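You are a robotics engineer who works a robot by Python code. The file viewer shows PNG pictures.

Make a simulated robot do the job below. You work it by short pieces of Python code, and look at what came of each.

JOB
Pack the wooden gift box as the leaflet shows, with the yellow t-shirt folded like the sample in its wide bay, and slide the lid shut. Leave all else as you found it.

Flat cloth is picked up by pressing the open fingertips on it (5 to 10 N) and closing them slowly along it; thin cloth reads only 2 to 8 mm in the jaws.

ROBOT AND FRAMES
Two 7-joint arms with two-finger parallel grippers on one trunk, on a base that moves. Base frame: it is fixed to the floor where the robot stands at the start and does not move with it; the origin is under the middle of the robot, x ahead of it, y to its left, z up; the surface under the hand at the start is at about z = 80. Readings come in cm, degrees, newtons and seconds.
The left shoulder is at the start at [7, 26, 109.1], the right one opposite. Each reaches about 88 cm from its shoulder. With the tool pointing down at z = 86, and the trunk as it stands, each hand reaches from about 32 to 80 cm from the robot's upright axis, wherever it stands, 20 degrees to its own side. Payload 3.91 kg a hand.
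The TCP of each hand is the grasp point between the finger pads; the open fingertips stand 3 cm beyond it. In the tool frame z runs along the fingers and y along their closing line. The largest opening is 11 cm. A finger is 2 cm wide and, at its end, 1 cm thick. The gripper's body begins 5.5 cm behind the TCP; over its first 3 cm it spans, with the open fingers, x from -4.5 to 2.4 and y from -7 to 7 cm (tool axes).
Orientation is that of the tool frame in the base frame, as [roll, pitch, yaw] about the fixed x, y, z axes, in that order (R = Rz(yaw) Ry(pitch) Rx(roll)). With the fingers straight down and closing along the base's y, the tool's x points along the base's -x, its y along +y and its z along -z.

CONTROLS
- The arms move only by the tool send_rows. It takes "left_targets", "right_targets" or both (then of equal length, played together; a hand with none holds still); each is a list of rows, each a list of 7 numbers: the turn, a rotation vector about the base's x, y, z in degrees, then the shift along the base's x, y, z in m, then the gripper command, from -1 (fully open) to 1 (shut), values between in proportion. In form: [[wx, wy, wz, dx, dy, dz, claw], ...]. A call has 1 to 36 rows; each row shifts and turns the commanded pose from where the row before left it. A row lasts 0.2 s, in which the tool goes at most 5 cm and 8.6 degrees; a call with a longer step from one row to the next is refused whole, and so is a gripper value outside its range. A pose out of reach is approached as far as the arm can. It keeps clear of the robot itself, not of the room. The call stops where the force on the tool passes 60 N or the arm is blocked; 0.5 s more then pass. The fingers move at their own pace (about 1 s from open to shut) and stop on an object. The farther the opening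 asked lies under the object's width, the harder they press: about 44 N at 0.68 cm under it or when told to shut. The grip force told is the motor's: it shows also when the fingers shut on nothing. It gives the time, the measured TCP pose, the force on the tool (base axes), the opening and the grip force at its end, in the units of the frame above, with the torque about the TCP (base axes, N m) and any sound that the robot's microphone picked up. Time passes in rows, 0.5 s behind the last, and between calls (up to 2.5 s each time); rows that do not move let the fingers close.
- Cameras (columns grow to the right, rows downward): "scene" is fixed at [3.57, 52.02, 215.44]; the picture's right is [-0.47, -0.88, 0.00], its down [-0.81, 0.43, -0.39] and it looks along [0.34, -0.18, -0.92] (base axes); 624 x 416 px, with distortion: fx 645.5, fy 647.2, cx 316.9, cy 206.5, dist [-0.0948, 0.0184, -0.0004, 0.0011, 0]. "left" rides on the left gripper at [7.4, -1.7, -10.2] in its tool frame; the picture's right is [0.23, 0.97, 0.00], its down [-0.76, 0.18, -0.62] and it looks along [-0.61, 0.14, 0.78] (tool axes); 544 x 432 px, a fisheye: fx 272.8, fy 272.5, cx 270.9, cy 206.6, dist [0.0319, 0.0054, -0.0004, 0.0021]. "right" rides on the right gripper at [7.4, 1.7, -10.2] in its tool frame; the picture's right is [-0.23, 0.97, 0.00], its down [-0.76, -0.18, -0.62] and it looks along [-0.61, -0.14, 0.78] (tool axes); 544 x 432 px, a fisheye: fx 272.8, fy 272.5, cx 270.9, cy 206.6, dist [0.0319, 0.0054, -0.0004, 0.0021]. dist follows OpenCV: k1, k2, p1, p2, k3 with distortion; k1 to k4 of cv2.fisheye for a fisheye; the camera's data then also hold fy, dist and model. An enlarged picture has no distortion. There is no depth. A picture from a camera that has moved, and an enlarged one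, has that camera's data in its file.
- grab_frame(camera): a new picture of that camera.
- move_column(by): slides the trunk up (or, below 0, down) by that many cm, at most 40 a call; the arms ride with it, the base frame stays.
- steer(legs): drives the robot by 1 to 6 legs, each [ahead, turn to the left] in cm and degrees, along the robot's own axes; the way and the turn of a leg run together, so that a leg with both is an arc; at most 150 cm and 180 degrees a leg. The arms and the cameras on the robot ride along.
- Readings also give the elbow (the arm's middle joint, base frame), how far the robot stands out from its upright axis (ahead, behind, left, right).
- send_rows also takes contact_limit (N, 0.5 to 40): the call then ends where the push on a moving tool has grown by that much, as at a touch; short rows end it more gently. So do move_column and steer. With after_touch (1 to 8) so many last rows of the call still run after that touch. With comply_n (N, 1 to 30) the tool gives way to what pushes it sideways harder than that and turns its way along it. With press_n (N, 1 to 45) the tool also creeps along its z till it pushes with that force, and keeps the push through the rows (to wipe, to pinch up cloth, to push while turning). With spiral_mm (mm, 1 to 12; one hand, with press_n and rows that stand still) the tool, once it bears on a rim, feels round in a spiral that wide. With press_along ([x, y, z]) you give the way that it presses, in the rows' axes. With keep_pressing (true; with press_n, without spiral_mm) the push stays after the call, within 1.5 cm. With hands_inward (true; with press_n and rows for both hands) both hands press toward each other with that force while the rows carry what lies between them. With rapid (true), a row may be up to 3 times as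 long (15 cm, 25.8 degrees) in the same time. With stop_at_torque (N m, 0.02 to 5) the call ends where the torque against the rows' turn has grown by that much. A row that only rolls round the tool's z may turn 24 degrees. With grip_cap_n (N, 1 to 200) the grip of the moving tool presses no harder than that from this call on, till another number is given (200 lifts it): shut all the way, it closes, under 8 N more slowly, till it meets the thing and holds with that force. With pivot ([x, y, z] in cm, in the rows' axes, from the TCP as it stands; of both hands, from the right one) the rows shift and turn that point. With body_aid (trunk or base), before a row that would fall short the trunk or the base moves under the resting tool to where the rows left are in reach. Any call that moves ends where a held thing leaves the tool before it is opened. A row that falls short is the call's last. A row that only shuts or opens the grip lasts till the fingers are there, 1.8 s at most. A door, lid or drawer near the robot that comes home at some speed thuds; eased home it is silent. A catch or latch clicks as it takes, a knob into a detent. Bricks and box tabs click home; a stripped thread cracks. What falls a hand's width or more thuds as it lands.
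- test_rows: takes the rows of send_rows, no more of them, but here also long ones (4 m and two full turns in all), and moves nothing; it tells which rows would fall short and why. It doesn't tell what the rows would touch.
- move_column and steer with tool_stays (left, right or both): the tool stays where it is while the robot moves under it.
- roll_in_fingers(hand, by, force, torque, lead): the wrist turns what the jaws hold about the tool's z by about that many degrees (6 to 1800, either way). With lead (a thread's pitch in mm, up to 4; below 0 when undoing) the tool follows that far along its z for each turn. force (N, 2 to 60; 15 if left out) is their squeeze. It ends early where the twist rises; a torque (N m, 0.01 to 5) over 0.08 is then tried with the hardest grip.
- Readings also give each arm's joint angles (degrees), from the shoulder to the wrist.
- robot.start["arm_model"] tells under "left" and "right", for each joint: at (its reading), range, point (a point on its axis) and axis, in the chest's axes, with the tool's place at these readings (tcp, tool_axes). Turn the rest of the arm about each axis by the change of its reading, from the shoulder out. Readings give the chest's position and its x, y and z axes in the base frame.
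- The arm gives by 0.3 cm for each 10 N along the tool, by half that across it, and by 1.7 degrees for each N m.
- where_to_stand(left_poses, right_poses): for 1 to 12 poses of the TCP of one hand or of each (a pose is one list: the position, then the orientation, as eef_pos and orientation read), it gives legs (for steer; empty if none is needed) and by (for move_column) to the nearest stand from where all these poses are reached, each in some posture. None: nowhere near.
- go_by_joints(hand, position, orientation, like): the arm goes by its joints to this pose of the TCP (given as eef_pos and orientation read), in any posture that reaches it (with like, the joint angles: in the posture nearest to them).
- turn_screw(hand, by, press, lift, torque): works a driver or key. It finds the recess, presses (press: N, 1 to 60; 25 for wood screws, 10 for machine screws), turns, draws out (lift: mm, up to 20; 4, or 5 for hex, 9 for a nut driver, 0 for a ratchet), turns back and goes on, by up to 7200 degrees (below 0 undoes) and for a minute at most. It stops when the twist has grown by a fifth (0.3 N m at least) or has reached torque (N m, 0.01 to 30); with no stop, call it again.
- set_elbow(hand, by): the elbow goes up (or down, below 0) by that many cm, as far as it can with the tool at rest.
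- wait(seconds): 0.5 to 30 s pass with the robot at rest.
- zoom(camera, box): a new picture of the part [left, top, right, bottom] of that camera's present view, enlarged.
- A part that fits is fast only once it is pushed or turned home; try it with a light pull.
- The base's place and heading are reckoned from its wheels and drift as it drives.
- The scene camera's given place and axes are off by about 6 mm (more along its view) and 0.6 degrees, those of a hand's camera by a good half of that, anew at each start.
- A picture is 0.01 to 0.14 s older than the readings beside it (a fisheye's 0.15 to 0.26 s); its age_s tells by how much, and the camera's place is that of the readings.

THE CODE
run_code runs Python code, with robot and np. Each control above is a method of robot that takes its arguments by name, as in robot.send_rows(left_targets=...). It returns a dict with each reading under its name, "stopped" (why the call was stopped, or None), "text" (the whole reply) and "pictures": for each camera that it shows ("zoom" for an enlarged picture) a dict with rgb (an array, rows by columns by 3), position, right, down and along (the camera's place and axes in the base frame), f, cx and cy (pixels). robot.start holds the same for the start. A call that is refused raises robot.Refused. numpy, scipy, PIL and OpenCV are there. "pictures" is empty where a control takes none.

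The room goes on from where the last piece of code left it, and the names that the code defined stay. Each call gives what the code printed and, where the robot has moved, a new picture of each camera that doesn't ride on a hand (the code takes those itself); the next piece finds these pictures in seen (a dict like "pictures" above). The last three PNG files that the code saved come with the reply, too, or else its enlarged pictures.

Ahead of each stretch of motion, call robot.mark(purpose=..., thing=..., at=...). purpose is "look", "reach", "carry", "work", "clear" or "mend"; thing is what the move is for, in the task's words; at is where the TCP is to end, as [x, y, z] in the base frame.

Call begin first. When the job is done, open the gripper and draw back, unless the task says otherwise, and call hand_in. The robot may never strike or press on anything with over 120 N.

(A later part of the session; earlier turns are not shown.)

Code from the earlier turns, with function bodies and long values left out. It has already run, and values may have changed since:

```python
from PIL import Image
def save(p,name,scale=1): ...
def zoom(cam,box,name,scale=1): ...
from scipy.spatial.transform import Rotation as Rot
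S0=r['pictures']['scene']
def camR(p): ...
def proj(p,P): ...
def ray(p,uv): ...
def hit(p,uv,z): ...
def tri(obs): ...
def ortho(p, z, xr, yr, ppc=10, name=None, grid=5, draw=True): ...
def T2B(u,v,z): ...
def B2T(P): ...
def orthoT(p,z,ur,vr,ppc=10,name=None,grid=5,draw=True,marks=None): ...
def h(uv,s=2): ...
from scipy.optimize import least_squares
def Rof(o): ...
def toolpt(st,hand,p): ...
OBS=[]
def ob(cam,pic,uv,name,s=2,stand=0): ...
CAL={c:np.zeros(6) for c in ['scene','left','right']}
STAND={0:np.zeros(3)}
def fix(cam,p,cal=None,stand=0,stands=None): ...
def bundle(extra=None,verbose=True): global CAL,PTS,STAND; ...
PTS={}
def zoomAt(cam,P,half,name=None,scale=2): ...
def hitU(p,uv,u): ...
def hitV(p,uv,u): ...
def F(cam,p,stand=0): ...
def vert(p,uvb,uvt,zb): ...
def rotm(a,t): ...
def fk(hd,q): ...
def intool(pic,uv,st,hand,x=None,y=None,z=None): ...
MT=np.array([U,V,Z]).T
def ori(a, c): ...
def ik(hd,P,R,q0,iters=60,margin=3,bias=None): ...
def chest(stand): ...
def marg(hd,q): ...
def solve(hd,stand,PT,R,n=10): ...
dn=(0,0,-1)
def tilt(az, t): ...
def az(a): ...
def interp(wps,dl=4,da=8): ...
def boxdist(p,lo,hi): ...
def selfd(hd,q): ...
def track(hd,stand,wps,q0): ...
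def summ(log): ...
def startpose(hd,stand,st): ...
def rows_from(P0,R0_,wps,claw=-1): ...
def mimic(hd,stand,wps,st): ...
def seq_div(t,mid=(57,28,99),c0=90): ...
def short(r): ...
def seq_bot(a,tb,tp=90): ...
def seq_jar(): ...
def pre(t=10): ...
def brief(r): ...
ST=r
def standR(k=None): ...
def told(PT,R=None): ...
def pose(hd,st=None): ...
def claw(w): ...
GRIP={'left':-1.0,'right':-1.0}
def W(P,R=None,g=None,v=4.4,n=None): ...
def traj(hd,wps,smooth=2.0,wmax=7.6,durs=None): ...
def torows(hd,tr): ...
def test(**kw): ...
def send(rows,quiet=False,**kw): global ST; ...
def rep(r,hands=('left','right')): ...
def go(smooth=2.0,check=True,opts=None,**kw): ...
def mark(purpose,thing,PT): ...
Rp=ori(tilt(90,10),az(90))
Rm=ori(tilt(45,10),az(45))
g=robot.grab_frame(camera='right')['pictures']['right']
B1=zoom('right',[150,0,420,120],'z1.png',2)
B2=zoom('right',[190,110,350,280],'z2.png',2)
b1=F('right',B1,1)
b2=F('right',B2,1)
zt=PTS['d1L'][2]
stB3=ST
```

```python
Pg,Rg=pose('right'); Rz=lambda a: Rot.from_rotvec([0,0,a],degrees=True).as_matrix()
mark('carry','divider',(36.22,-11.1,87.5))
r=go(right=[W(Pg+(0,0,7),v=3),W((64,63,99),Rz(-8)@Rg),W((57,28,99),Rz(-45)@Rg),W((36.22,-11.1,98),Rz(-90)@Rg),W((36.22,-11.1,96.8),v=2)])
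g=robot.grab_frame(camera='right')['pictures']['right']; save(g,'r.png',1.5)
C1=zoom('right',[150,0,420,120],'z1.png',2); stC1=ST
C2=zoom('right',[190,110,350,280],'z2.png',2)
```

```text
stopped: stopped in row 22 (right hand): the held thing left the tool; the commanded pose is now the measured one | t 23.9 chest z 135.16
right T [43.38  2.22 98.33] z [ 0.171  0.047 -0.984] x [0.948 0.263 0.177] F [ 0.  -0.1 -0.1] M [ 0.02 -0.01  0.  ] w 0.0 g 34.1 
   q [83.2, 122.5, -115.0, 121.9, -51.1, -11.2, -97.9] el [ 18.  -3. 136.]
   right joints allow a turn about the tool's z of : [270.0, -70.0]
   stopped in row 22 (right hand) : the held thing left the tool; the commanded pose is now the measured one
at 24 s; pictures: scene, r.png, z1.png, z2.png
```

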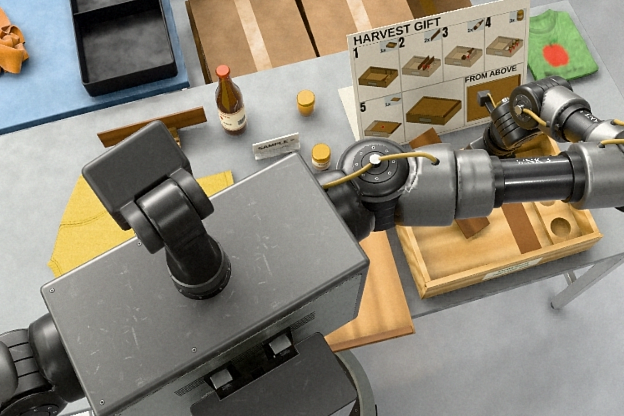

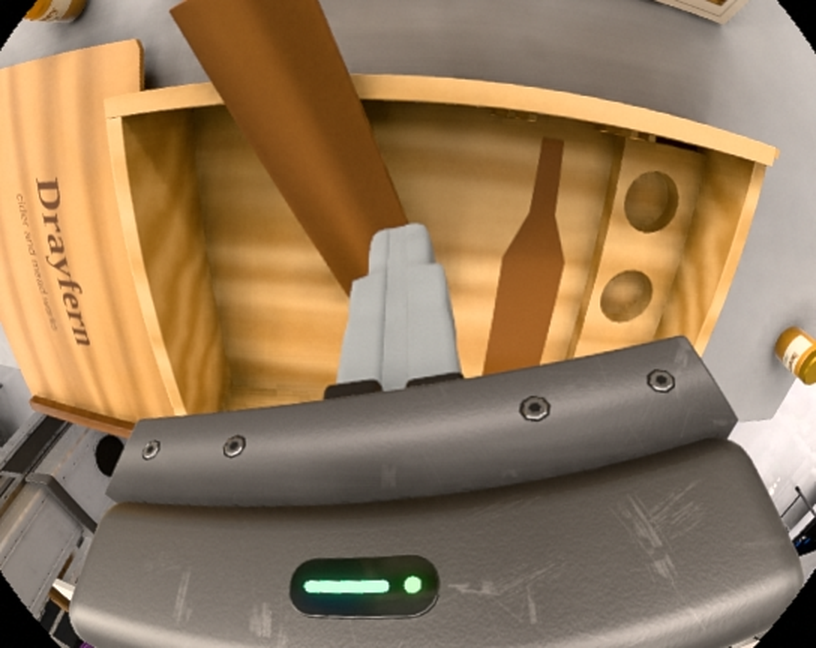

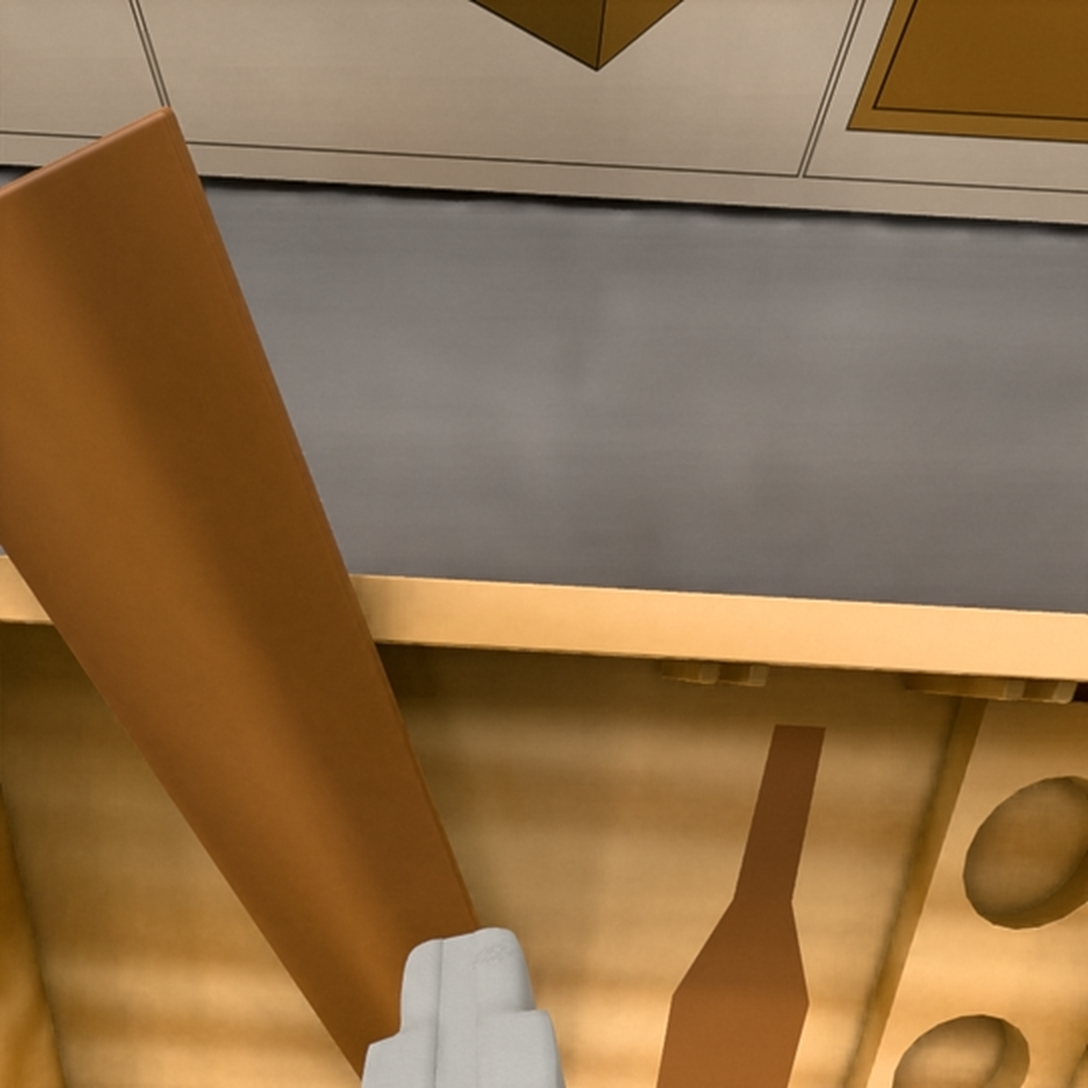

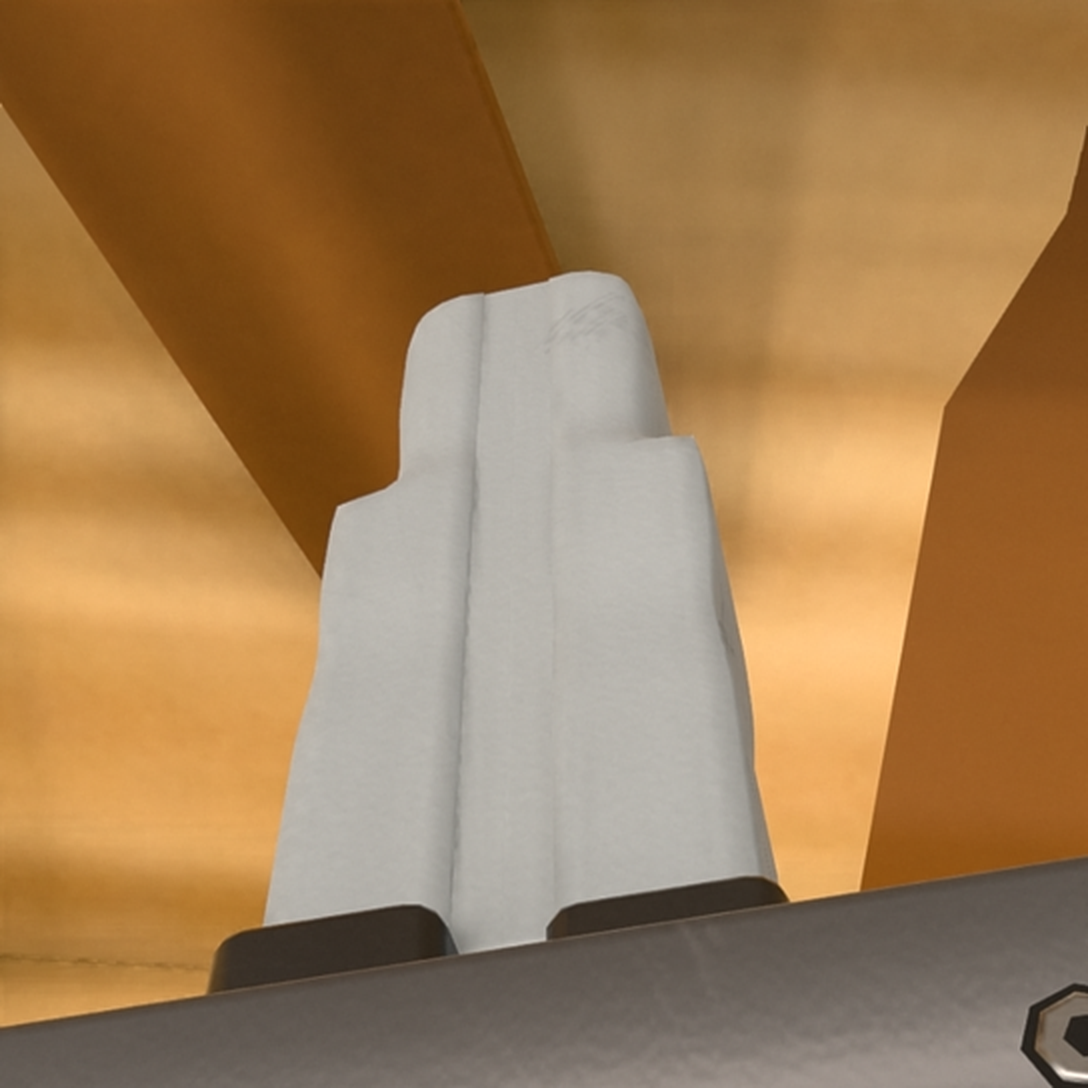

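```python
print(ST['text'][-900:])
ST_keep=ST; ST=stB3; GRIP['right']=1.0
tr,_=traj('right',[W(Pg+(0,0,7),v=3),W((64,63,99),Rz(-8)@Rg),W((57,28,99),Rz(-45)@Rg),W((36.22,-11.1,98),Rz(-90)@Rg),W((36.22,-11.1,96.8),v=2)])
ST=ST_keep
for i,(P,R,g_) in enumerate(tr): print(i+1,P.round(1),repr(g_))
S1=robot.grab_frame(camera='scene')['pictures']['scene']
d=np.abs(S1['rgb'].astype(int)-S0['rgb'].astype(int)).max(2)
Image.fromarray(np.clip(d*3,0,255).astype(np.uint8)).resize((1248,832)).save('d.png')
Sp=zoom('scene',[380,110,560,260],'z1.png',2)
```

```text
2, 0.1, -0.3]
left_ft_torque: [-0.01, 0.02, 0.0]
left_width: 11.01
left_grasp_force: 0.0
left_joint angles: [-7.8, 129.7, 4.2, 116.9, -65.2, 32.1, 128.6]
left_elbow: [32.8, 110.3, 158.8]
right_eef_pos: [42.07, -4.45, 98.33]
right_orientation: [-180.0, -10.2, 5.4]
right_wrist_force: [0.0, -0.1, -0.1]
right_ft_torque: [0.02, -0.01, 0.0]
right_width: 0.0
right_grasp_force: 34.1
right_joint angles: [83.2, 122.5, -115.0, 121.9, -51.1, -11.2, -97.9]
right_elbow: [16.8, -5.6, 136.0]
right joints allow a turn about the tool's z of: [270.0, -70.0]
trunk travel left (down, up): [-86.2, 7.8]
robot x, y, heading: [23.49, 54.47, 4.2]
stands out: [43.0, 28.0, 63.0, 67.0]
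chest position: [23.56, 54.46, 135.16]
chest axes: [[0.9973, 0.0729, -0.0009], [-0.0729, 0.9973, -0.0001], [0.0009, 0.0001, 1.0]]
stopped in row 22 (right hand): the held thing left the tool; the commanded pose is now the measured one
1 [74.4 67.1 88.2] 1.0
2 [74.4 67.1 90.3] 1.0
3 [74.1 67.  93. ] 1.0
4 [72.2 66.3 95.2] 1.0
5 [68.9 64.9 96.8] 1.0
6 [65.6 63.2 98.3] 1.0
7 [63.6 60.3 98.9] 1.0
8 [62.6 56.2 99. ] 1.0
9 [61.8 52.1 99. ] 1.0
10 [61. 48. 99.] 1.0
11 [60.2 43.9 99. ] 1.0
12 [59.3 39.7 99. ] 1.0
13 [58.5 35.6 99. ] 1.0
14 [57.7 31.5 99. ] 1.0
15 [56.5 27.5 99. ] 1.0
16 [54.7 23.7 98.9] 1.0
17 [52.7 19.9 98.8] 1.0
18 [50.7 16.2 98.7] 1.0
19 [48.7 12.5 98.6] 1.0
20 [46.7  8.7 98.5] 1.0
21 [44.8  5.  98.4] 1.0
22 [42.8  1.2 98.3] 1.0
23 [40.8 -2.5 98.2] 1.0
24 [38.8 -6.3 98.1] 1.0
25 [37.1 -9.5 97.8] 1.0
26 [ 36.3 -11.   97.2] 1.0
27 [ 36.2 -11.1  96.8] 1.0
at 24 s; pictures: d.png, z1.png
```

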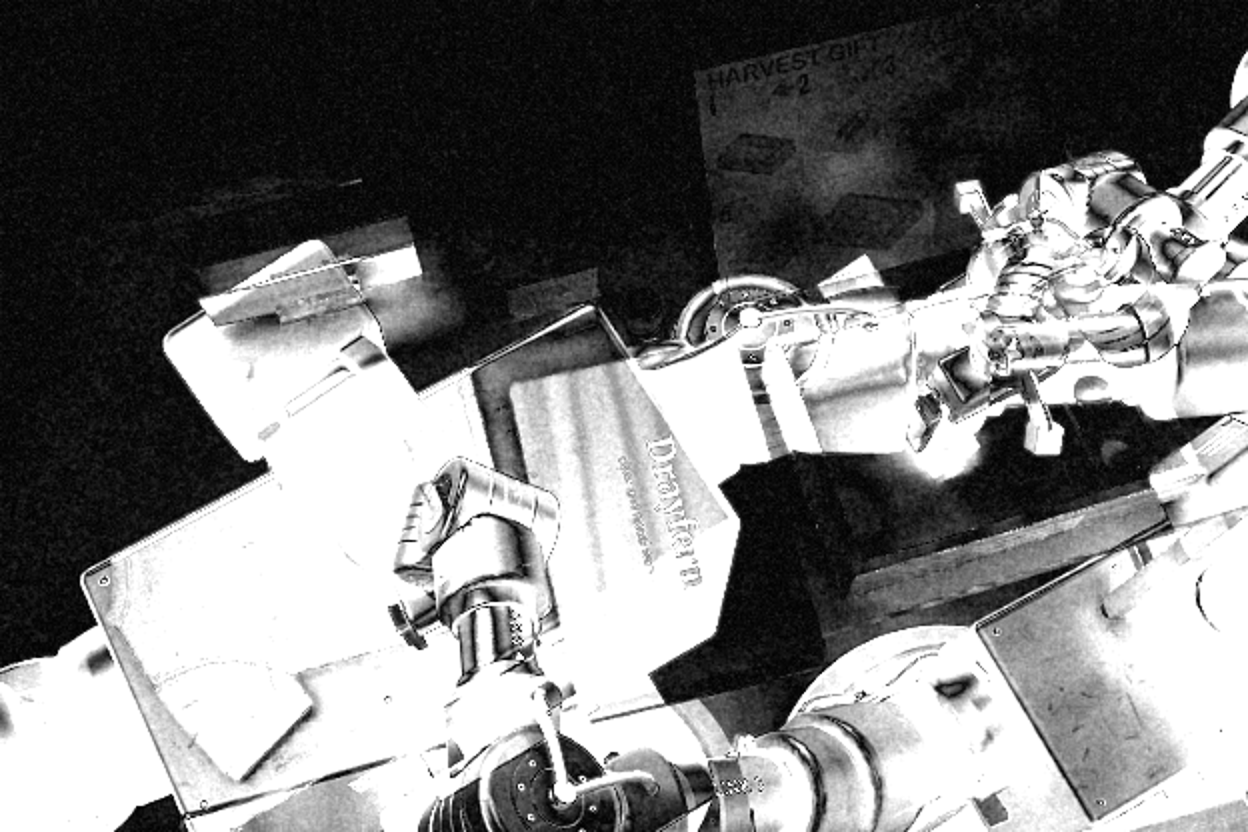

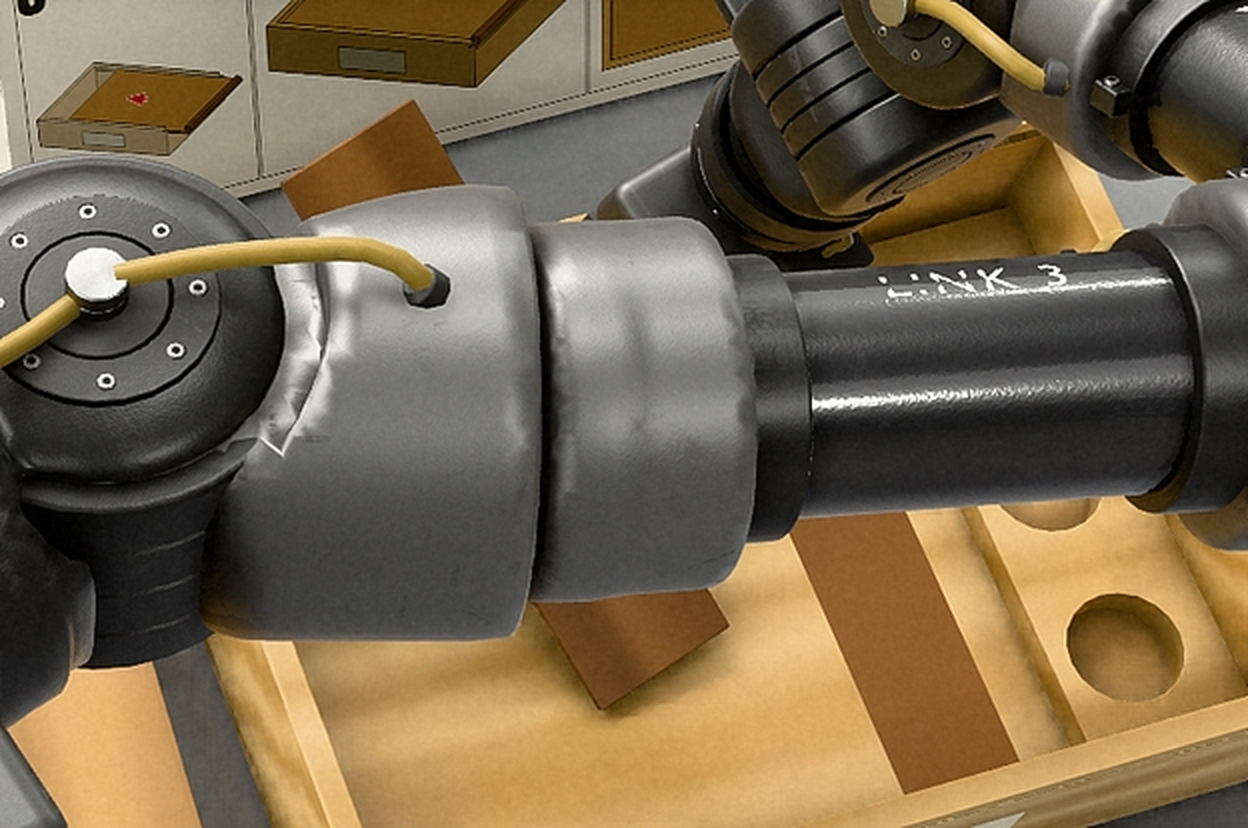

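```python
C3=zoom('right',[60,0,240,130],'z1.png',2)
C4=zoom('right',[300,30,530,230],'z2.png',2)
```

```text
at 24 s; pictures: z1.png, z2.png
```

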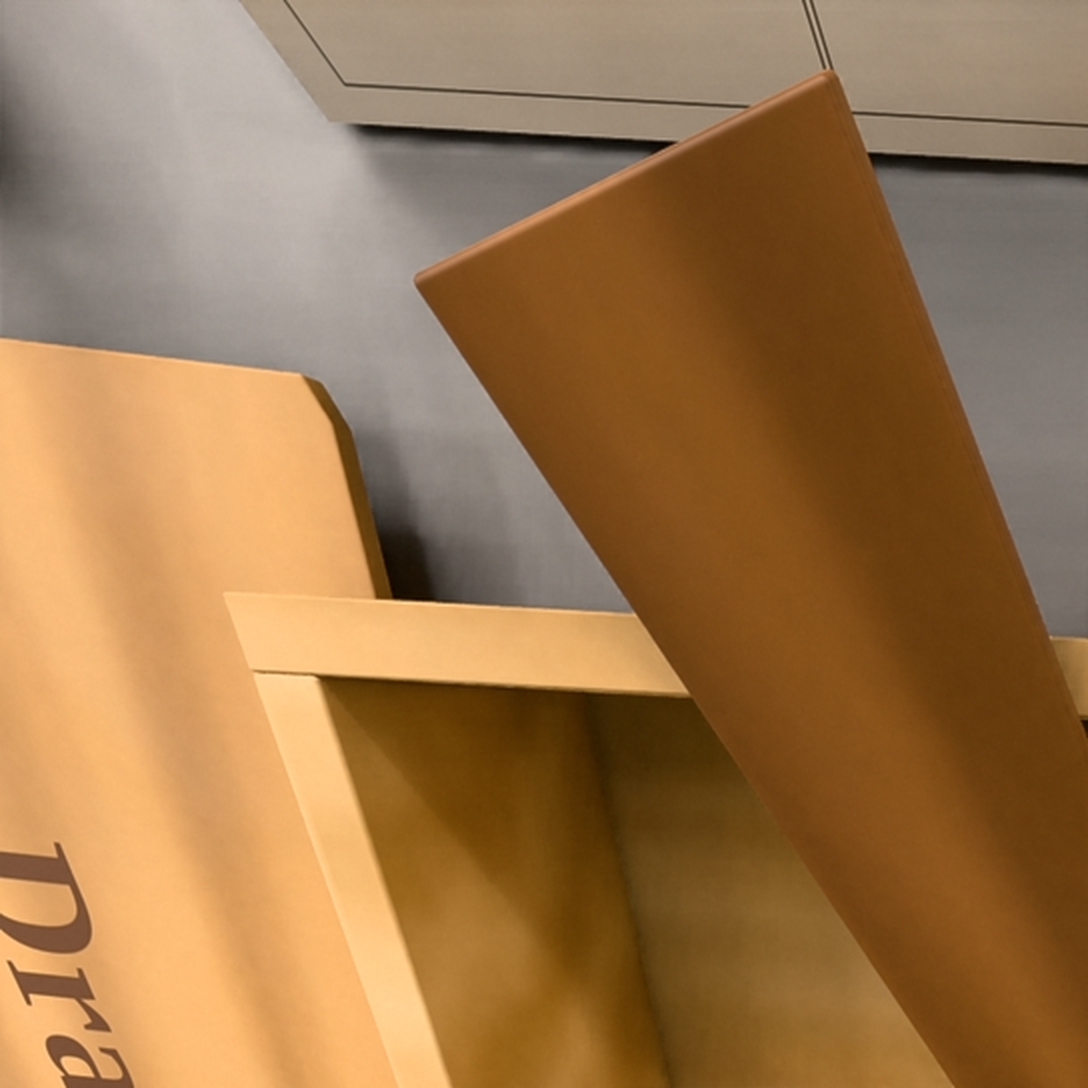

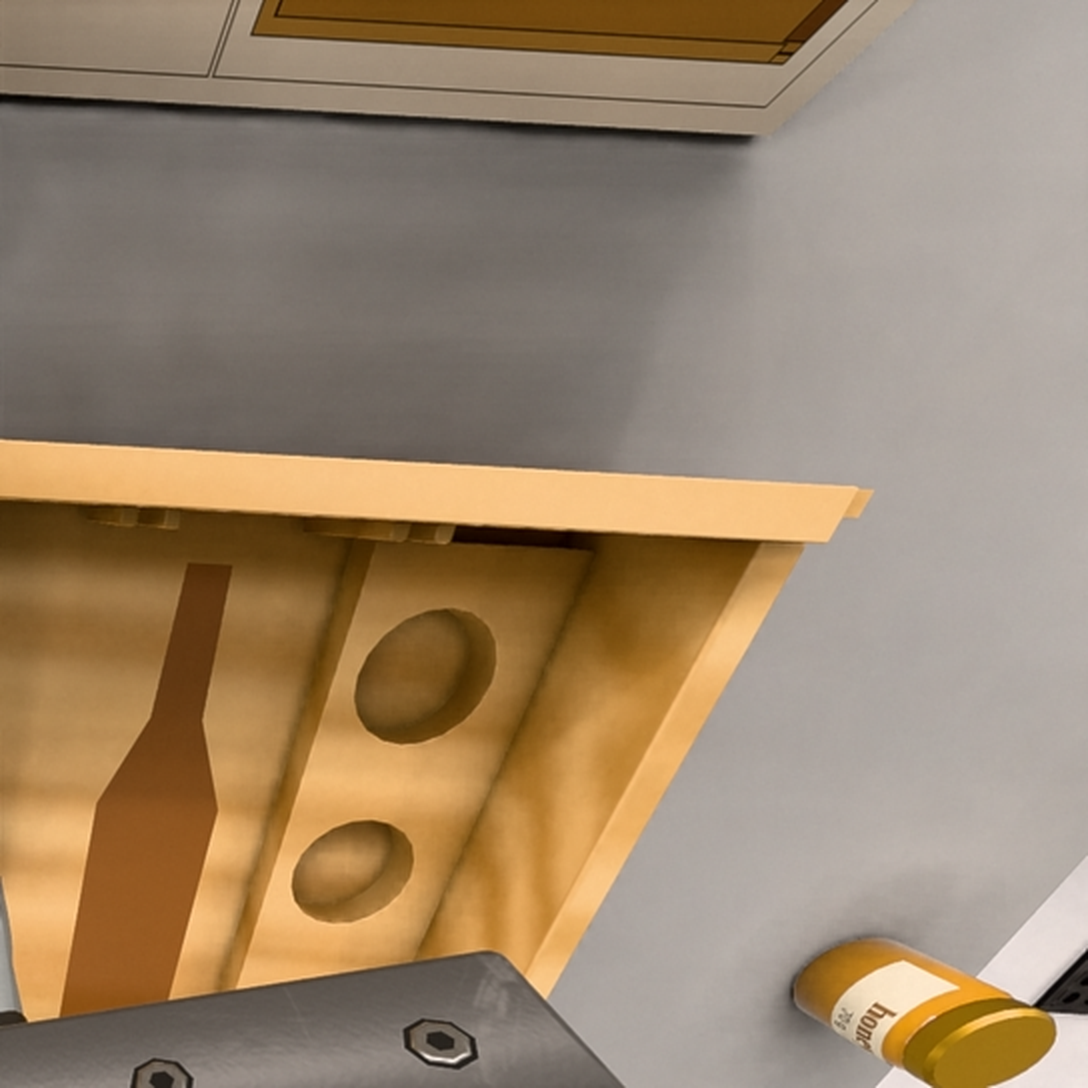

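```python
for pic,uv,n in [(C3,(224,592),'bFLo'),(C3,(318,677),'bFLi'),(C3,(62,842),'Dtop'),(C4,(857,486),'bFRo'),(C4,(828,542),'bFRi'),(C4,(426,676),'w3'),(C4,(353,871),'w2'),(C1,(776,726),'silN2'),(C1,(825,728),'silN1'),(C2,(945,406),'shoulderL')]:
    if n!='Dtop': ob('right',pic,uv,n,stand=1)
bundle(verbose=False)
print({c:CAL[c].round(2) for c in CAL},STAND)
for n in ['d1L','d1R','d2L','d2R','r1','r2','r3','r4','bNRi','bFRi','bNLi','bFLi','w1','w2','w3','silN1']: print(n,B2T(PTS[n]).round(2))
c3=F('right',C3,1); sp=F('scene',Sp); c2=F('right',C2,1); c1=F('right',C1,1)
UR,res=tri([(c3,h((831,70))),(sp,h((414,99)))]); print(B2T(UR).round(2),res)
UL,res=tri([(c3,h((413,279))),(sp,h((281,187)))]); print(B2T(UL).round(2),res, np.linalg.norm(UR-UL))
# fit rigid plate
def plate(x,L=25.1,Wd=6.3):
    R=Rot.from_rotvec(x[3:6]).as_matrix(); return [x[:3]+R@np.array(a) for a in [(0,-x[7]/2,0),(0,x[7]/2,0),(-x[6],-x[7]/2,0),(-x[6],x[7]/2,0)]]
def linres(p,uv,A,B):
    v=ray(p,uv); n=np.cross(v,B-A); n/=np.linalg.norm(n); return (A-np.array(p['position']))@n
def f(x):
    a,b,c,d=plate(x); r=[]
    for p,uv,P in [(c3,(831,70),a),(c3,(413,279),b),(sp,(414,99),a),(sp,(281,187),b),(sp,(728,626),c),(sp,(601,707),d)]:
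        r+=list((proj(p,P)[0]-h(uv))/p['f']*np.linalg.norm(P-p['position'])/0.05)
    r.append(linres(c2,h((322,578)),b,d)/0.05); r.append(linres(c3,h((950,1087)),b,d)/0.05)
    r.append((x[6]-25.1)/0.2); return r
x0=np.concatenate([(UR+UL)/2,(Rot.from_euler('ZY',[8,-28],degrees=True)).as_rotvec(),[25.1,6.3]])
sol=least_squares(f,x0); print(sol.cost,sol.x[6:]); PL=[B2T(p) for p in plate(sol.x)]; print(np.round(PL,2))
Rpl=MT.T@Rot.from_rotvec(sol.x[3:6]).as_matrix(); print(Rpl.round(3))
c4=F('right',C4,1); print('jarC top',B2T(hit(c4,h((988,1047)),85.65)).round(2))
```

```text
{'scene': array([-0.26,  0.65,  1.12,  0.64, -0.08,  0.17]), 'left': array([ 0.16,  0.33, -0.01,  0.12, -0.12,  0.06]), 'right': array([ 0.13, -0.23,  0.03, -0.01, -0.16,  0.2 ])} {0: array([0., 0., 0.]), 1: array([ 0.76561553, -1.08557082, -0.16601365])}
d1L [74.2  79.74 87.06]
d1R [74.19 54.58 87.07]
d2L [78.64 79.73 87.07]
d2R [78.59 54.56 87.07]
r1 [48.91 -2.92 86.57]
r2 [48.91 -4.16 86.57]
r3 [ 48.9  -10.43  86.57]
r4 [ 48.89 -11.64  86.57]
bNRi [ 23.77 -19.2   89.17]
bFRi [ 49.15 -19.21  89.17]
bNLi [23.8  18.76 89.18]
bFLi [49.07 18.68 89.2 ]
w1 [ 28.63 -15.39  82.2 ]
w2 [ 36.48 -15.38  82.16]
w3 [ 44.3  -15.38  82.16]
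silN1 [47.44 -8.08 80.89]
[55.51  7.2  92.79] [0.02 0.02]
[53.72 13.35 91.88] [0.06 0.06] 6.471380465054218
10.134189437177437 [25.01909434  6.40369335]
[[55.53  7.22 92.75]
 [53.75 13.32 91.97]
 [34.22 -0.38 82.06]
 [32.44  5.72 81.28]]
[[ 0.852 -0.279 -0.444]
 [ 0.304  0.953 -0.015]
 [ 0.427 -0.122  0.896]]
jarC top [ 32.15 -40.03  85.65]
at 24 s; pictures: none, as the robot has not moved
```

```python
def boxpts(lo,hi,st=0.5):
    ax=[np.linspace(l,h_,max(2,int(np.ceil((h_-l)/st))+1)) for l,h_ in zip(lo,hi)]
    G=np.stack(np.meshgrid(*ax,indexing='ij'),-1).reshape(-1,3); m=((np.abs(G-lo)<1e-6)|(np.abs(G-hi)<1e-6)).any(1); return G[m]
def grip_parts(w,hd='right'):
    sy=1.7 if hd=='right' else -1.7; o={}
    o['fing']=np.concatenate([boxpts((-1,w/2,0),(1,w/2+0.95,2.65),0.4),boxpts((-1,w/2,-5.5),(1,w/2+1.4,0),0.4),boxpts((-1,-w/2-0.95,0),(1,-w/2,2.65),0.4),boxpts((-1,-w/2-1.4,-5.5),(1,-w/2,0),0.4)])
    o['body']=np.concatenate([boxpts((-2.4,-7,-12),(2.4,7,-5.5),0.7),boxpts((-4.5,-4,-12),(-2.4,4,-5.5),0.7)])
    o['cam']=np.concatenate([boxpts((5.8,sy-2.2,-13.5),(10.2,sy+2.2,-9),1),boxpts((2,sy-1,-16),(8,sy+1,-12.5),1)])
    o['wrist']=boxpts((-4.5,-4.5,-24),(4.5,4.5,-12),1.5)
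    return o
OBST={'far':((49.1,-20.4,80),(50.35,19.9,89.25)),'near':((22.5,-20.4,80),(23.75,19.9,89.25)),'leftw':((22.5,18.7,80),(50.3,19.9,89.25)),'rightw':((22.5,-20.45,80),(50.3,-19.25,87.75)),'floor':((22.5,-20.4,80),(50.3,19.9,81)),
 'lid':((15.6,22,80),(56.5,50.4,82.75)),'jarB':((58,29,80),(62.5,33.5,85.7)),'jarA':((73,28.3,80),(77.5,32.8,85.7)),'sign':((64.9,34.7,80),(68.5,45.8,85.2)),'bottle':((72.5,45.1,80),(78.7,51.3,103.3)),'table':((19.3,-47,76),(89.4,123,80.1)),'rack':((72.2,62,80),(80.8,72.2,83.9))}
def sdf(P,lo,hi):
    q=np.maximum(np.array(lo)-P,P-np.array(hi)); return np.linalg.norm(np.maximum(q,0),axis=1)+np.minimum(q.max(1),0)
def leaf(P):
    e=np.array([0.56,0,0.829]); n=np.array([-0.829,0,0.56]); d=P-np.array([59.4,0,80.1]); Q=np.stack([d@e,P[:,1],d@n],1)
    return sdf(Q,(0,-19.6,-3),(35.5,21.6,0))
def clear(PT,R,parts,skip=()):
    Rt=MT.T@R; best=[]
    for k,pts in parts.items():
        Q=pts@Rt.T+PT
        for n_,(lo,hi) in OBST.items():
            if n_ not in skip: best.append((round(float(sdf(Q,lo,hi).min()),2),k,n_))
        best.append((round(float(leaf(Q).min()),2),k,'leaflet'))
    return sorted(best)
e1,e2,nn=Rpl.T; ULm=PL[1]-0.2*nn
def cand(t,s,dep,side):
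    z=-e2*np.cos(np.radians(t))-e1*np.sin(np.radians(t)); x=side*(e1*np.cos(np.radians(t))-e2*np.sin(np.radians(t)))
    P=ULm-e1*s-e2*dep; R=ori(z,x)
    # inserted with gripped end at far wall
    Pi=np.array([48.95-s,-11.05,87.35-dep]); Ri=ori(tilt(180,t),side*np.array([1,0,0.]))
    return P,R,Pi,Ri
gp=grip_parts(1.8); gi=grip_parts(1.4)
for side in (1,-1):
  for t in (20,30,40):
    for s in (2.4,3.0,3.6):
        P,R,Pi,Ri=cand(t,s,0.5,side); print(side,t,s,clear(P,R,gp)[:2],clear(Pi,Ri,gi)[:2])
```

```text
1 20 2.4 [(-0.62, 'body', 'far'), (-0.44, 'body', 'leftw')] [(0.58, 'fing', 'far'), (1.98, 'body', 'far')]
1 20 3.0 [(-0.58, 'body', 'far'), (-0.34, 'body', 'leftw')] [(1.15, 'fing', 'far'), (1.95, 'body', 'far')]
1 20 3.6 [(-0.59, 'body', 'far'), (-0.59, 'body', 'leftw')] [(1.7, 'fing', 'far'), (1.95, 'body', 'far')]
1 30 2.4 [(-0.61, 'body', 'far'), (-0.41, 'body', 'leftw')] [(0.11, 'fing', 'far'), (1.55, 'body', 'far')]
1 30 3.0 [(-0.57, 'body', 'far'), (-0.35, 'body', 'leftw')] [(0.54, 'fing', 'far'), (1.24, 'body', 'far')]
1 30 3.6 [(-0.6, 'body', 'far'), (-0.53, 'body', 'leftw')] [(1.05, 'fing', 'far'), (1.16, 'body', 'far')]
1 40 2.4 [(0.15, 'body', 'far'), (0.15, 'body', 'leftw')] [(-0.33, 'fing', 'far'), (1.27, 'body', 'far')]
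1 40 3.0 [(-0.25, 'fing', 'far'), (-0.24, 'body', 'far')] [(-0.03, 'fing', 'far'), (0.84, 'body', 'far')]
1 40 3.6 [(-0.62, 'fing', 'far'), (-0.54, 'body', 'far')] [(0.34, 'fing', 'far'), (0.46, 'body', 'far')]
-1 20 2.4 [(0.06, 'body', 'far'), (0.1, 'body', 'leftw')] [(0.58, 'fing', 'far'), (1.95, 'body', 'far')]
-1 20 3.0 [(-0.3, 'body', 'far'), (-0.19, 'body', 'leftw')] [(1.15, 'fing', 'far'), (1.75, 'body', 'far')]
-1 20 3.6 [(-0.58, 'body', 'leftw'), (-0.5, 'body', 'far')] [(1.54, 'body', 'far'), (1.7, 'fing', 'far')]
-1 30 2.4 [(0.62, 'fing', 'far'), (0.95, 'body', 'far')] [(0.11, 'fing', 'far'), (1.55, 'body', 'far')]
-1 30 3.0 [(0.1, 'fing', 'far'), (0.38, 'body', 'far')] [(0.54, 'fing', 'far'), (1.24, 'body', 'far')]
-1 30 3.6 [(-0.41, 'fing', 'far'), (-0.01, 'body', 'far')] [(0.94, 'body', 'far'), (1.05, 'fing', 'far')]
-1 40 2.4 [(0.26, 'fing', 'far'), (1.99, 'body', 'far')] [(-0.33, 'fing', 'far'), (1.27, 'body', 'far')]
-1 40 3.0 [(-0.25, 'fing', 'far'), (1.41, 'body', 'far')] [(-0.03, 'fing', 'far'), (0.84, 'body', 'far')]
-1 40 3.6 [(-0.62, 'fing', 'far'), (0.84, 'body', 'far')] [(0.34, 'fing', 'far'), (0.46, 'body', 'far')]
at 24 s; pictures: none, as the robot has not moved
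```

```python
Pk,Rk,Pi,Ri=cand(31,2.45,0.5,-1); zk=(MT.T@Rk)[:,2]
print(Pk.round(2),zk.round(2))
print(clear(Pk,Rk,grip_parts(1.6))[:5]); print(clear(Pk-4.2*zk,Rk,grip_parts(1.6))[:5]); print(clear(Pk-4.2*zk+(0,0,4),Rk,grip_parts(1.6))[:5])
def pathclear(hd,wps,w=2.0,skip=(),extra=None,smooth=2.0):
    tr,_=traj(hd,wps,smooth); parts=grip_parts(w,hd); 
    if extra: parts.update(extra)
    out=[(clear(P,R,parts,skip)[0],i+1) for i,(P,R,g) in enumerate(tr)]
    return len(tr),sorted(out)[:3]
for nm,wp in {'a':[W((48,10,103),ori(tilt(-90,30),az(90))),W((51,17,99),ori(tilt(-97,65),az(165))),W(Pk-4.2*zk+(0,0,1),Rk),W(Pk,Rk)],
           'b':[W((48,10,103),ori(tilt(-90,30),az(-90))),W((51,17,99),ori(tilt(-97,65),az(185))),W(Pk-4.2*zk+(0,0,1),Rk),W(Pk,Rk)]}.items():
    print(nm,test(right=wp)[:220]); print(pathclear('right',wp,1.6))
    print(test(right=wp+[W(Pk+(0,0,10)),W(Pi+(0,0,12),Ri),W(Pi)])[:220])
stand=(14.3,56.7,14.3,135.1)
print(solve('right',stand,Pk,Rk,30)[:30:3]); print(solve('right',stand,Pi,Ri,30)[:30:3])
```

```text
[51.89 12.1  90.8 ] [-0.2  -0.97 -0.12]
[(0.5, 'fing', 'far'), (1.0, 'body', 'far'), (1.2, 'body', 'leftw'), (1.22, 'cam', 'lid'), (1.84, 'body', 'lid')]
[(1.07, 'body', 'jarB'), (1.45, 'fing', 'far'), (1.7, 'cam', 'lid'), (1.87, 'body', 'lid'), (2.58, 'fing', 'leftw')]
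[(4.12, 'fing', 'far'), (4.14, 'body', 'jarB'), (4.38, 'body', 'far'), (4.41, 'body', 'leftw'), (4.81, 'fing', 'leftw')]
a right hand would fall short: row 2, 3, 4 (row 2: joint 1 at its end (1 is at the shoulder); short by 7.3 cm and 75.0 degrees; the last pose is in reach with the trunk moved by -30.0 cm; with body_aid the robot looks for 
(30, [((0.5, 'fing', 'far'), 30), ((0.83, 'fing', 'far'), 29), ((1.57, 'fing', 'far'), 28)])
right hand would fall short: row 2, 3, 4, 5, 6, 7 (row 2: joint 1 at its end (1 is at the shoulder); short by 7.3 cm and 75.0 degrees; another posture of the arm reaches the last pose; with body_aid the robot looks for a
b right hand would fall short: row 2, 3, 4 (row 2: joint 1, 4 at its end (1 is at the shoulder); short by 8.0 cm and 87.0 degrees; the last pose is in reach with the trunk moved by -30.0 cm; with body_aid the robot looks f
(35, [((0.5, 'fing', 'far'), 35), ((0.84, 'fing', 'far'), 34), ((1.56, 'fing', 'far'), 33)])
right hand would fall short: row 2, 3, 4, 5, 6, 7 (row 2: joint 1, 4 at its end (1 is at the shoulder); short by 8.0 cm and 87.0 degrees; another posture of the arm reaches the last pose; with body_aid the robot looks fo
[(3, [61.0, -20.0, 140.0, 96.0, -25.0, 32.0, -109.0], [54.0, 51.0, 115.0]), (3, [15.0, -20.0, 44.0, 89.0, 74.0, 18.0, -67.0], [36.0, 47.0, 101.0]), (3, [15.0, -20.0, 44.0, 89.0, 74.0, 18.0, -67.0], [36.0, 47.0, 101.0]), (3, [15.0, -20.0, 44.0, 89.0, 74.0, 18.0, -67.0], [36.0, 47.0, 101.0]), (3, [14.0, -20.0, 44.0, 89.0, 75.0, 18.0, -67.0], [36.0, 46.0, 100.0])]
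[(14, [48.0, 72.0, -106.0, 46.0, -70.0, 22.0, 79.0], [46.0, 2.0, 125.0]), (6, [38.0, 71.0, -85.0, 40.0, -78.0, 14.0, 71.0], [45.0, 2.0, 123.0]), (3, [70.0, 50.0, 144.0, 59.0, 42.0, 37.0, 163.0], [55.0, 9.0, 125.0]), (3, [70.0, 50.0, 144.0, 59.0, 42.0, 37.0, 163.0], [55.0, 9.0, 125.0]), (3, [70.0, 50.0, 144.0, 59.0, 42.0, 37.0, 163.0], [55.0, 9.0, 125.0]), (3, [50.0, 46.0, 115.0, 36.0, 81.0, 9.0, -162.0], [52.0, 9.0, 118.0]), (3, [50.0, 46.0, 115.0, 36.0, 81.0, 9.0, -162.0], [52.0, 9.0, 118.0])]
at 24 s; pictures: scene
```

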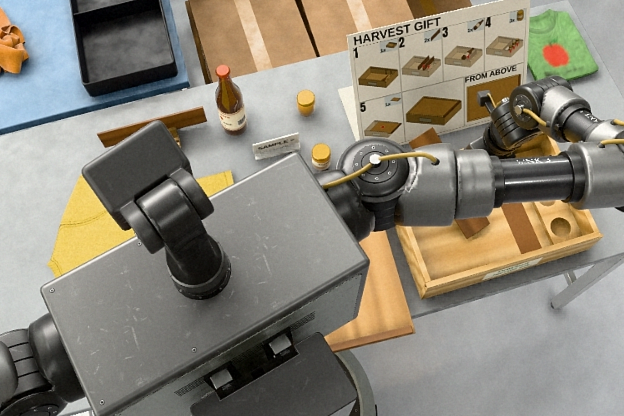

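```python
def best(hd,stand,P,R,n=24):
    s=solve(hd,stand,P,R,n); out=[]
    for m,q,el in s:
        if el[2]>95 and not any(np.abs(np.array(q)-np.array(o[1])).max()<35 for o in out): out.append((m,[int(a) for a in q],[int(a) for a in el]))
    return out[:3]
for stand in [(14.3,56.7,14.3,120),(14.3,56.7,14.3,108),(14.3,56.7,-10,125),(14.3,56.7,-10,112),(14.3,56.7,-25,120),(0,53,14.3,120),(0,53,14.3,108),(0,53,-10,115)]:
    print(stand,'\n   pick',best('right',stand,Pk,Rk),'\n   ins',best('right',stand,Pi,Ri))
for stand in [(14.3,56.7,-10,112),(14.3,56.7,-25,120)]: print('left',stand,best('left',stand,Pk,Rk))
```

```text
(14.3, 56.7, 14.3, 120) 
   pick [] 
   ins [(23, [-42, 109, -23, 77, -61, 33, 94], [46, 0, 126]), (22, [98, 45, 117, 81, 43, 39, 150], [59, 12, 122]), (11, [121, 54, 136, 84, -9, 43, 122], [53, 7, 128])]
(14.3, 56.7, 14.3, 108) 
   pick [] 
   ins [(28, [115, 39, 101, 88, 44, 47, 144], [58, 14, 119]), (22, [-23, 122, -42, 85, -62, 42, 91], [45, 3, 124]), (21, [144, 48, 126, 90, -28, 49, 108], [50, 8, 126])]
(14.3, 56.7, -10, 125) 
   pick [] 
   ins [(9, [92, 21, 138, 63, 35, 52, 162], [48, 9, 124]), (3, [86, 39, -143, 42, -81, 35, 78], [43, 2, 120])]
(14.3, 56.7, -10, 112) 
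   pick [] 
   ins [(14, [108, 16, 128, 74, 39, 57, 158], [49, 11, 121])]
(14.3, 56.7, -25, 120) 
   pick [] 
   ins [(3, [89, 13, 144, 32, 61, 73, -169], [38, 5, 117])]
(0, 53, 14.3, 120) 
   pick [(3, [84, -20, 142, 96, -36, 40, -136], [45, 49, 114])] 
   ins [(5, [87, 47, 121, 40, 79, 50, -161], [43, 7, 117]), (4, [105, 45, 143, 65, 11, 61, 146], [45, 8, 124])]
(0, 53, 14.3, 108) 
   pick [] 
   ins [(11, [-55, 133, -25, 65, -53, 64, 98], [42, 7, 120]), (9, [-55, 138, -41, 72, -17, 67, 123], [42, 9, 122]), (7, [125, 42, 140, 71, -20, 67, 121], [42, 9, 122])]
(0, 53, -10, 115) 
   pick [] 
   ins []
left (14.3, 56.7, -10, 112) [(5, [62, -18, -85, 64, -11, 6, 123], [54, 61, 96])]
left (14.3, 56.7, -25, 120) []
at 24 s; pictures: none, as the robot has not moved
```

```python
Cpl=np.mean(PL,0); Rw=ori(-nn,e1); Pw=Cpl+0.7*nn
print(Pw.round(2),clear(Pw,Rw,grip_parts(8.4))[:3])
Rh=ori(dn,az(90)); Ph=np.array([57,59,104.])
wp1=[W(Pw+6.5*nn,Rw,claw(8.4),n=5),W(Pw,v=2.5)]
wp2=[W(Pw+(-2,0,8)),W((54,26,102),ori(tilt(30,10),az(45))),W(Ph,Rh)]
print(test(right=wp1+wp2)[:250]); print(pathclear('right',wp1,8.4))
RL1=ori(az(-90),az(180)); RL2=ori(az(-90),(0,0,1)); PLh=Ph+(0,11.2,-0.9)
print(test(left=[W(PLh+(0,8,0),RL1),W(PLh),W(PLh,RL2),W(PLh+(0,10,0))])[:250])
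print(best('left',stand:=(14.3,56.7,14.3,135),PLh,RL1),best('left',stand,PLh,RL2))
```

```text
[43.67  6.46 87.64] [(1.96, 'fing', 'far'), (3.21, 'fing', 'floor'), (4.11, 'fing', 'table')]
right hand would fall short: row 5 (row 5: joint 1, 2, 4 at its end (1 is at the shoulder); short by 20.7 cm and 28.0 degrees; another posture of the arm reaches the last pose; with body_aid the robot looks for a place from which the rows are in reac
(10, [((1.96, 'fing', 'far'), 10), ((2.24, 'fing', 'far'), 9), ((3.02, 'fing', 'far'), 8)])
left hand would fall short: row 1, 2, 3, 4 (row 1: joint 1 at its end (1 is at the shoulder); short by 14.1 cm and 27.0 degrees; another posture of the arm reaches the last pose; with body_aid the robot looks for a place from which the rows are in re
[(44, [47, 33, -75, 89, -29, 44, 128], [35, 107, 113]), (20, [35, 24, -44, 83, -64, 35, 112], [33, 102, 107])] [(44, [59, 34, -98, 90, -3, 46, -128], [37, 109, 117]), (23, [42, 30, -61, 87, -45, 41, -149], [34, 105, 110])]
at 24 s; pictures: scene
```

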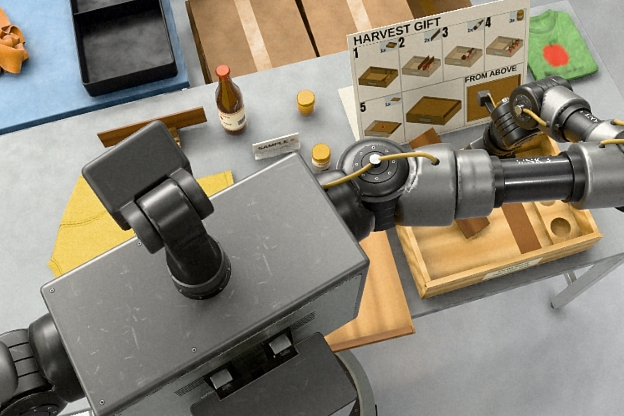

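```python
def ok(t): return 'every row is in reach' in t
Rh=ori(tilt(90,0),az(90))
for Ph in [(57,59,104),(62,62,102),(62,62,98),(58,62,99)]:
  for mid,Rm_ in [((57,28,99),Rm),((60,26,100),ori(dn,az(45))),((58,22,97),ori(dn,az(30))),((62,30,105),ori(dn,az(45)))]:
    t=test(right=wp1+[W(Pw+(-2,0,8)),W(mid,Rm_),W(Ph,Rh)]); print(Ph,mid,t[:130])
RL2=ori(az(-90),(0,0,-1))
for Ph in [(57,59,104),(62,62,100)]:
  PLh=np.array(Ph)+(0,11.2,-0.9)
  for mid in [((60,105,110),ori(tilt(-90,30),az(180))),((62,100,104),ori(dn,az(180))),((55,112,104),ori(tilt(-30,40),az(180))),((65,95,115),ori(tilt(-30,50),az(180)))]:
    print(Ph,mid[0],test(left=[W(*mid),W(PLh+(0,8,0),RL1),W(PLh),W(PLh,RL2),W(PLh+(0,10,0))])[:130])
```

```text
(57, 59, 104) (57, 28, 99) every row is in reach
(57, 59, 104) (60, 26, 100) every row is in reach
(57, 59, 104) (58, 22, 97) every row is in reach
(57, 59, 104) (62, 30, 105) every row is in reach
(62, 62, 102) (57, 28, 99) every row is in reach
(62, 62, 102) (60, 26, 100) every row is in reach
(62, 62, 102) (58, 22, 97) every row is in reach
(62, 62, 102) (62, 30, 105) every row is in reach
(62, 62, 98) (57, 28, 99) every row is in reach
(62, 62, 98) (60, 26, 100) every row is in reach
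(62, 62, 98) (58, 22, 97) every row is in reach
(62, 62, 98) (62, 30, 105) every row is in reach
(58, 62, 99) (57, 28, 99) every row is in reach
(58, 62, 99) (60, 26, 100) every row is in reach
(58, 62, 99) (58, 22, 97) every row is in reach
(58, 62, 99) (62, 30, 105) every row is in reach
(57, 59, 104) (60, 105, 110) left hand would fall short: row 2, 3, 4, 5 (row 2: joint 1, 2 at its end (1 is at the shoulder); short by 20.5 cm and 44.0 degrees
(57, 59, 104) (62, 100, 104) left hand would fall short: row 1, 2, 3, 4, 5 (row 1: joint 1, 2 at its end (1 is at the shoulder); short by 4.5 cm and 2.0 degree
(57, 59, 104) (55, 112, 104) left hand would fall short: row 2, 3, 4, 5 (row 2: joint 1 at its end (1 is at the shoulder); short by 24.1 cm and 53.0 degrees; a
(57, 59, 104) (65, 95, 115) left hand would fall short: row 2, 3, 4, 5 (row 2: joint 1, 2 at its end (1 is at the shoulder); short by 13.6 cm and 44.0 degrees
(62, 62, 100) (60, 105, 110) left hand would fall short: row 2, 3, 4, 5 (row 2: joint 1, 2 at its end (1 is at the shoulder); short by 21.4 cm and 49.0 degrees
(62, 62, 100) (62, 100, 104) left hand would fall short: row 1, 2, 3, 4, 5 (row 1: joint 1, 2 at its end (1 is at the shoulder); short by 4.5 cm and 2.0 degree
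(62, 62, 100) (55, 112, 104) left hand would fall short: row 2, 3, 4, 5 (row 2: joint 1 at its end (1 is at the shoulder); short by 25.3 cm and 59.0 degrees; a
(62, 62, 100) (65, 95, 115) left hand would fall short: row 2, 3, 4, 5 (row 2: joint 1, 2 at its end (1 is at the shoulder); short by 14.5 cm and 48.0 degrees
at 24 s; pictures: scene
```

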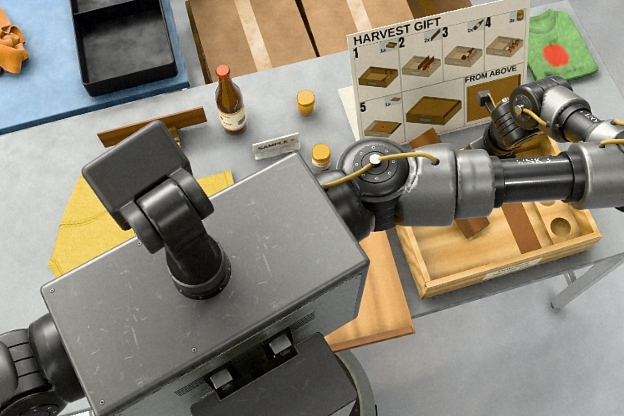

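```python
mark('mend','divider',Pw)
r=go(right=[W(Pw+6.5*nn,Rw,claw(8.4),n=5),W(Pw,v=2.2)])
r=send({'right':[[0,0,0,0,0,0,1.0]]})
g=robot.grab_frame(camera='right')['pictures']['right']; save(g,'r.png',1.5)
```

```text
stopped: None | t 26.4 chest z 135.12
right T [43.62  6.46 87.65] z [ 0.444  0.016 -0.896] x [0.85  0.307 0.427] F [ 0.  -0.2  0.1] M [ 0.03 -0.    0.01] w 8.45 g 0.1 
   q [113.1, 139.1, -146.8, 116.9, -30.4, -25.1, -130.8] el [ 10.   3. 122.]
   right joints allow a turn about the tool's z of : [300.0, -40.0]
stopped: None | t 27.5 chest z 135.12
right T [43.59  6.44 87.63] z [ 0.444  0.016 -0.896] x [0.85  0.307 0.427] F [-0.4  0.   0.1] M [ 0.01 -0.04  0.  ] w 6.27 g 43.9 
   q [113.1, 139.1, -146.8, 116.8, -30.4, -25.1, -130.9] el [ 10.   3. 122.]
   left_mean force : [0.07, -0.01, -0.02]
   right_mean force : [-0.34, 0.04, 0.07]
   right joints allow a turn about the tool's z of : [300.0, -40.0]
at 28 s; pictures: scene, r.png
```

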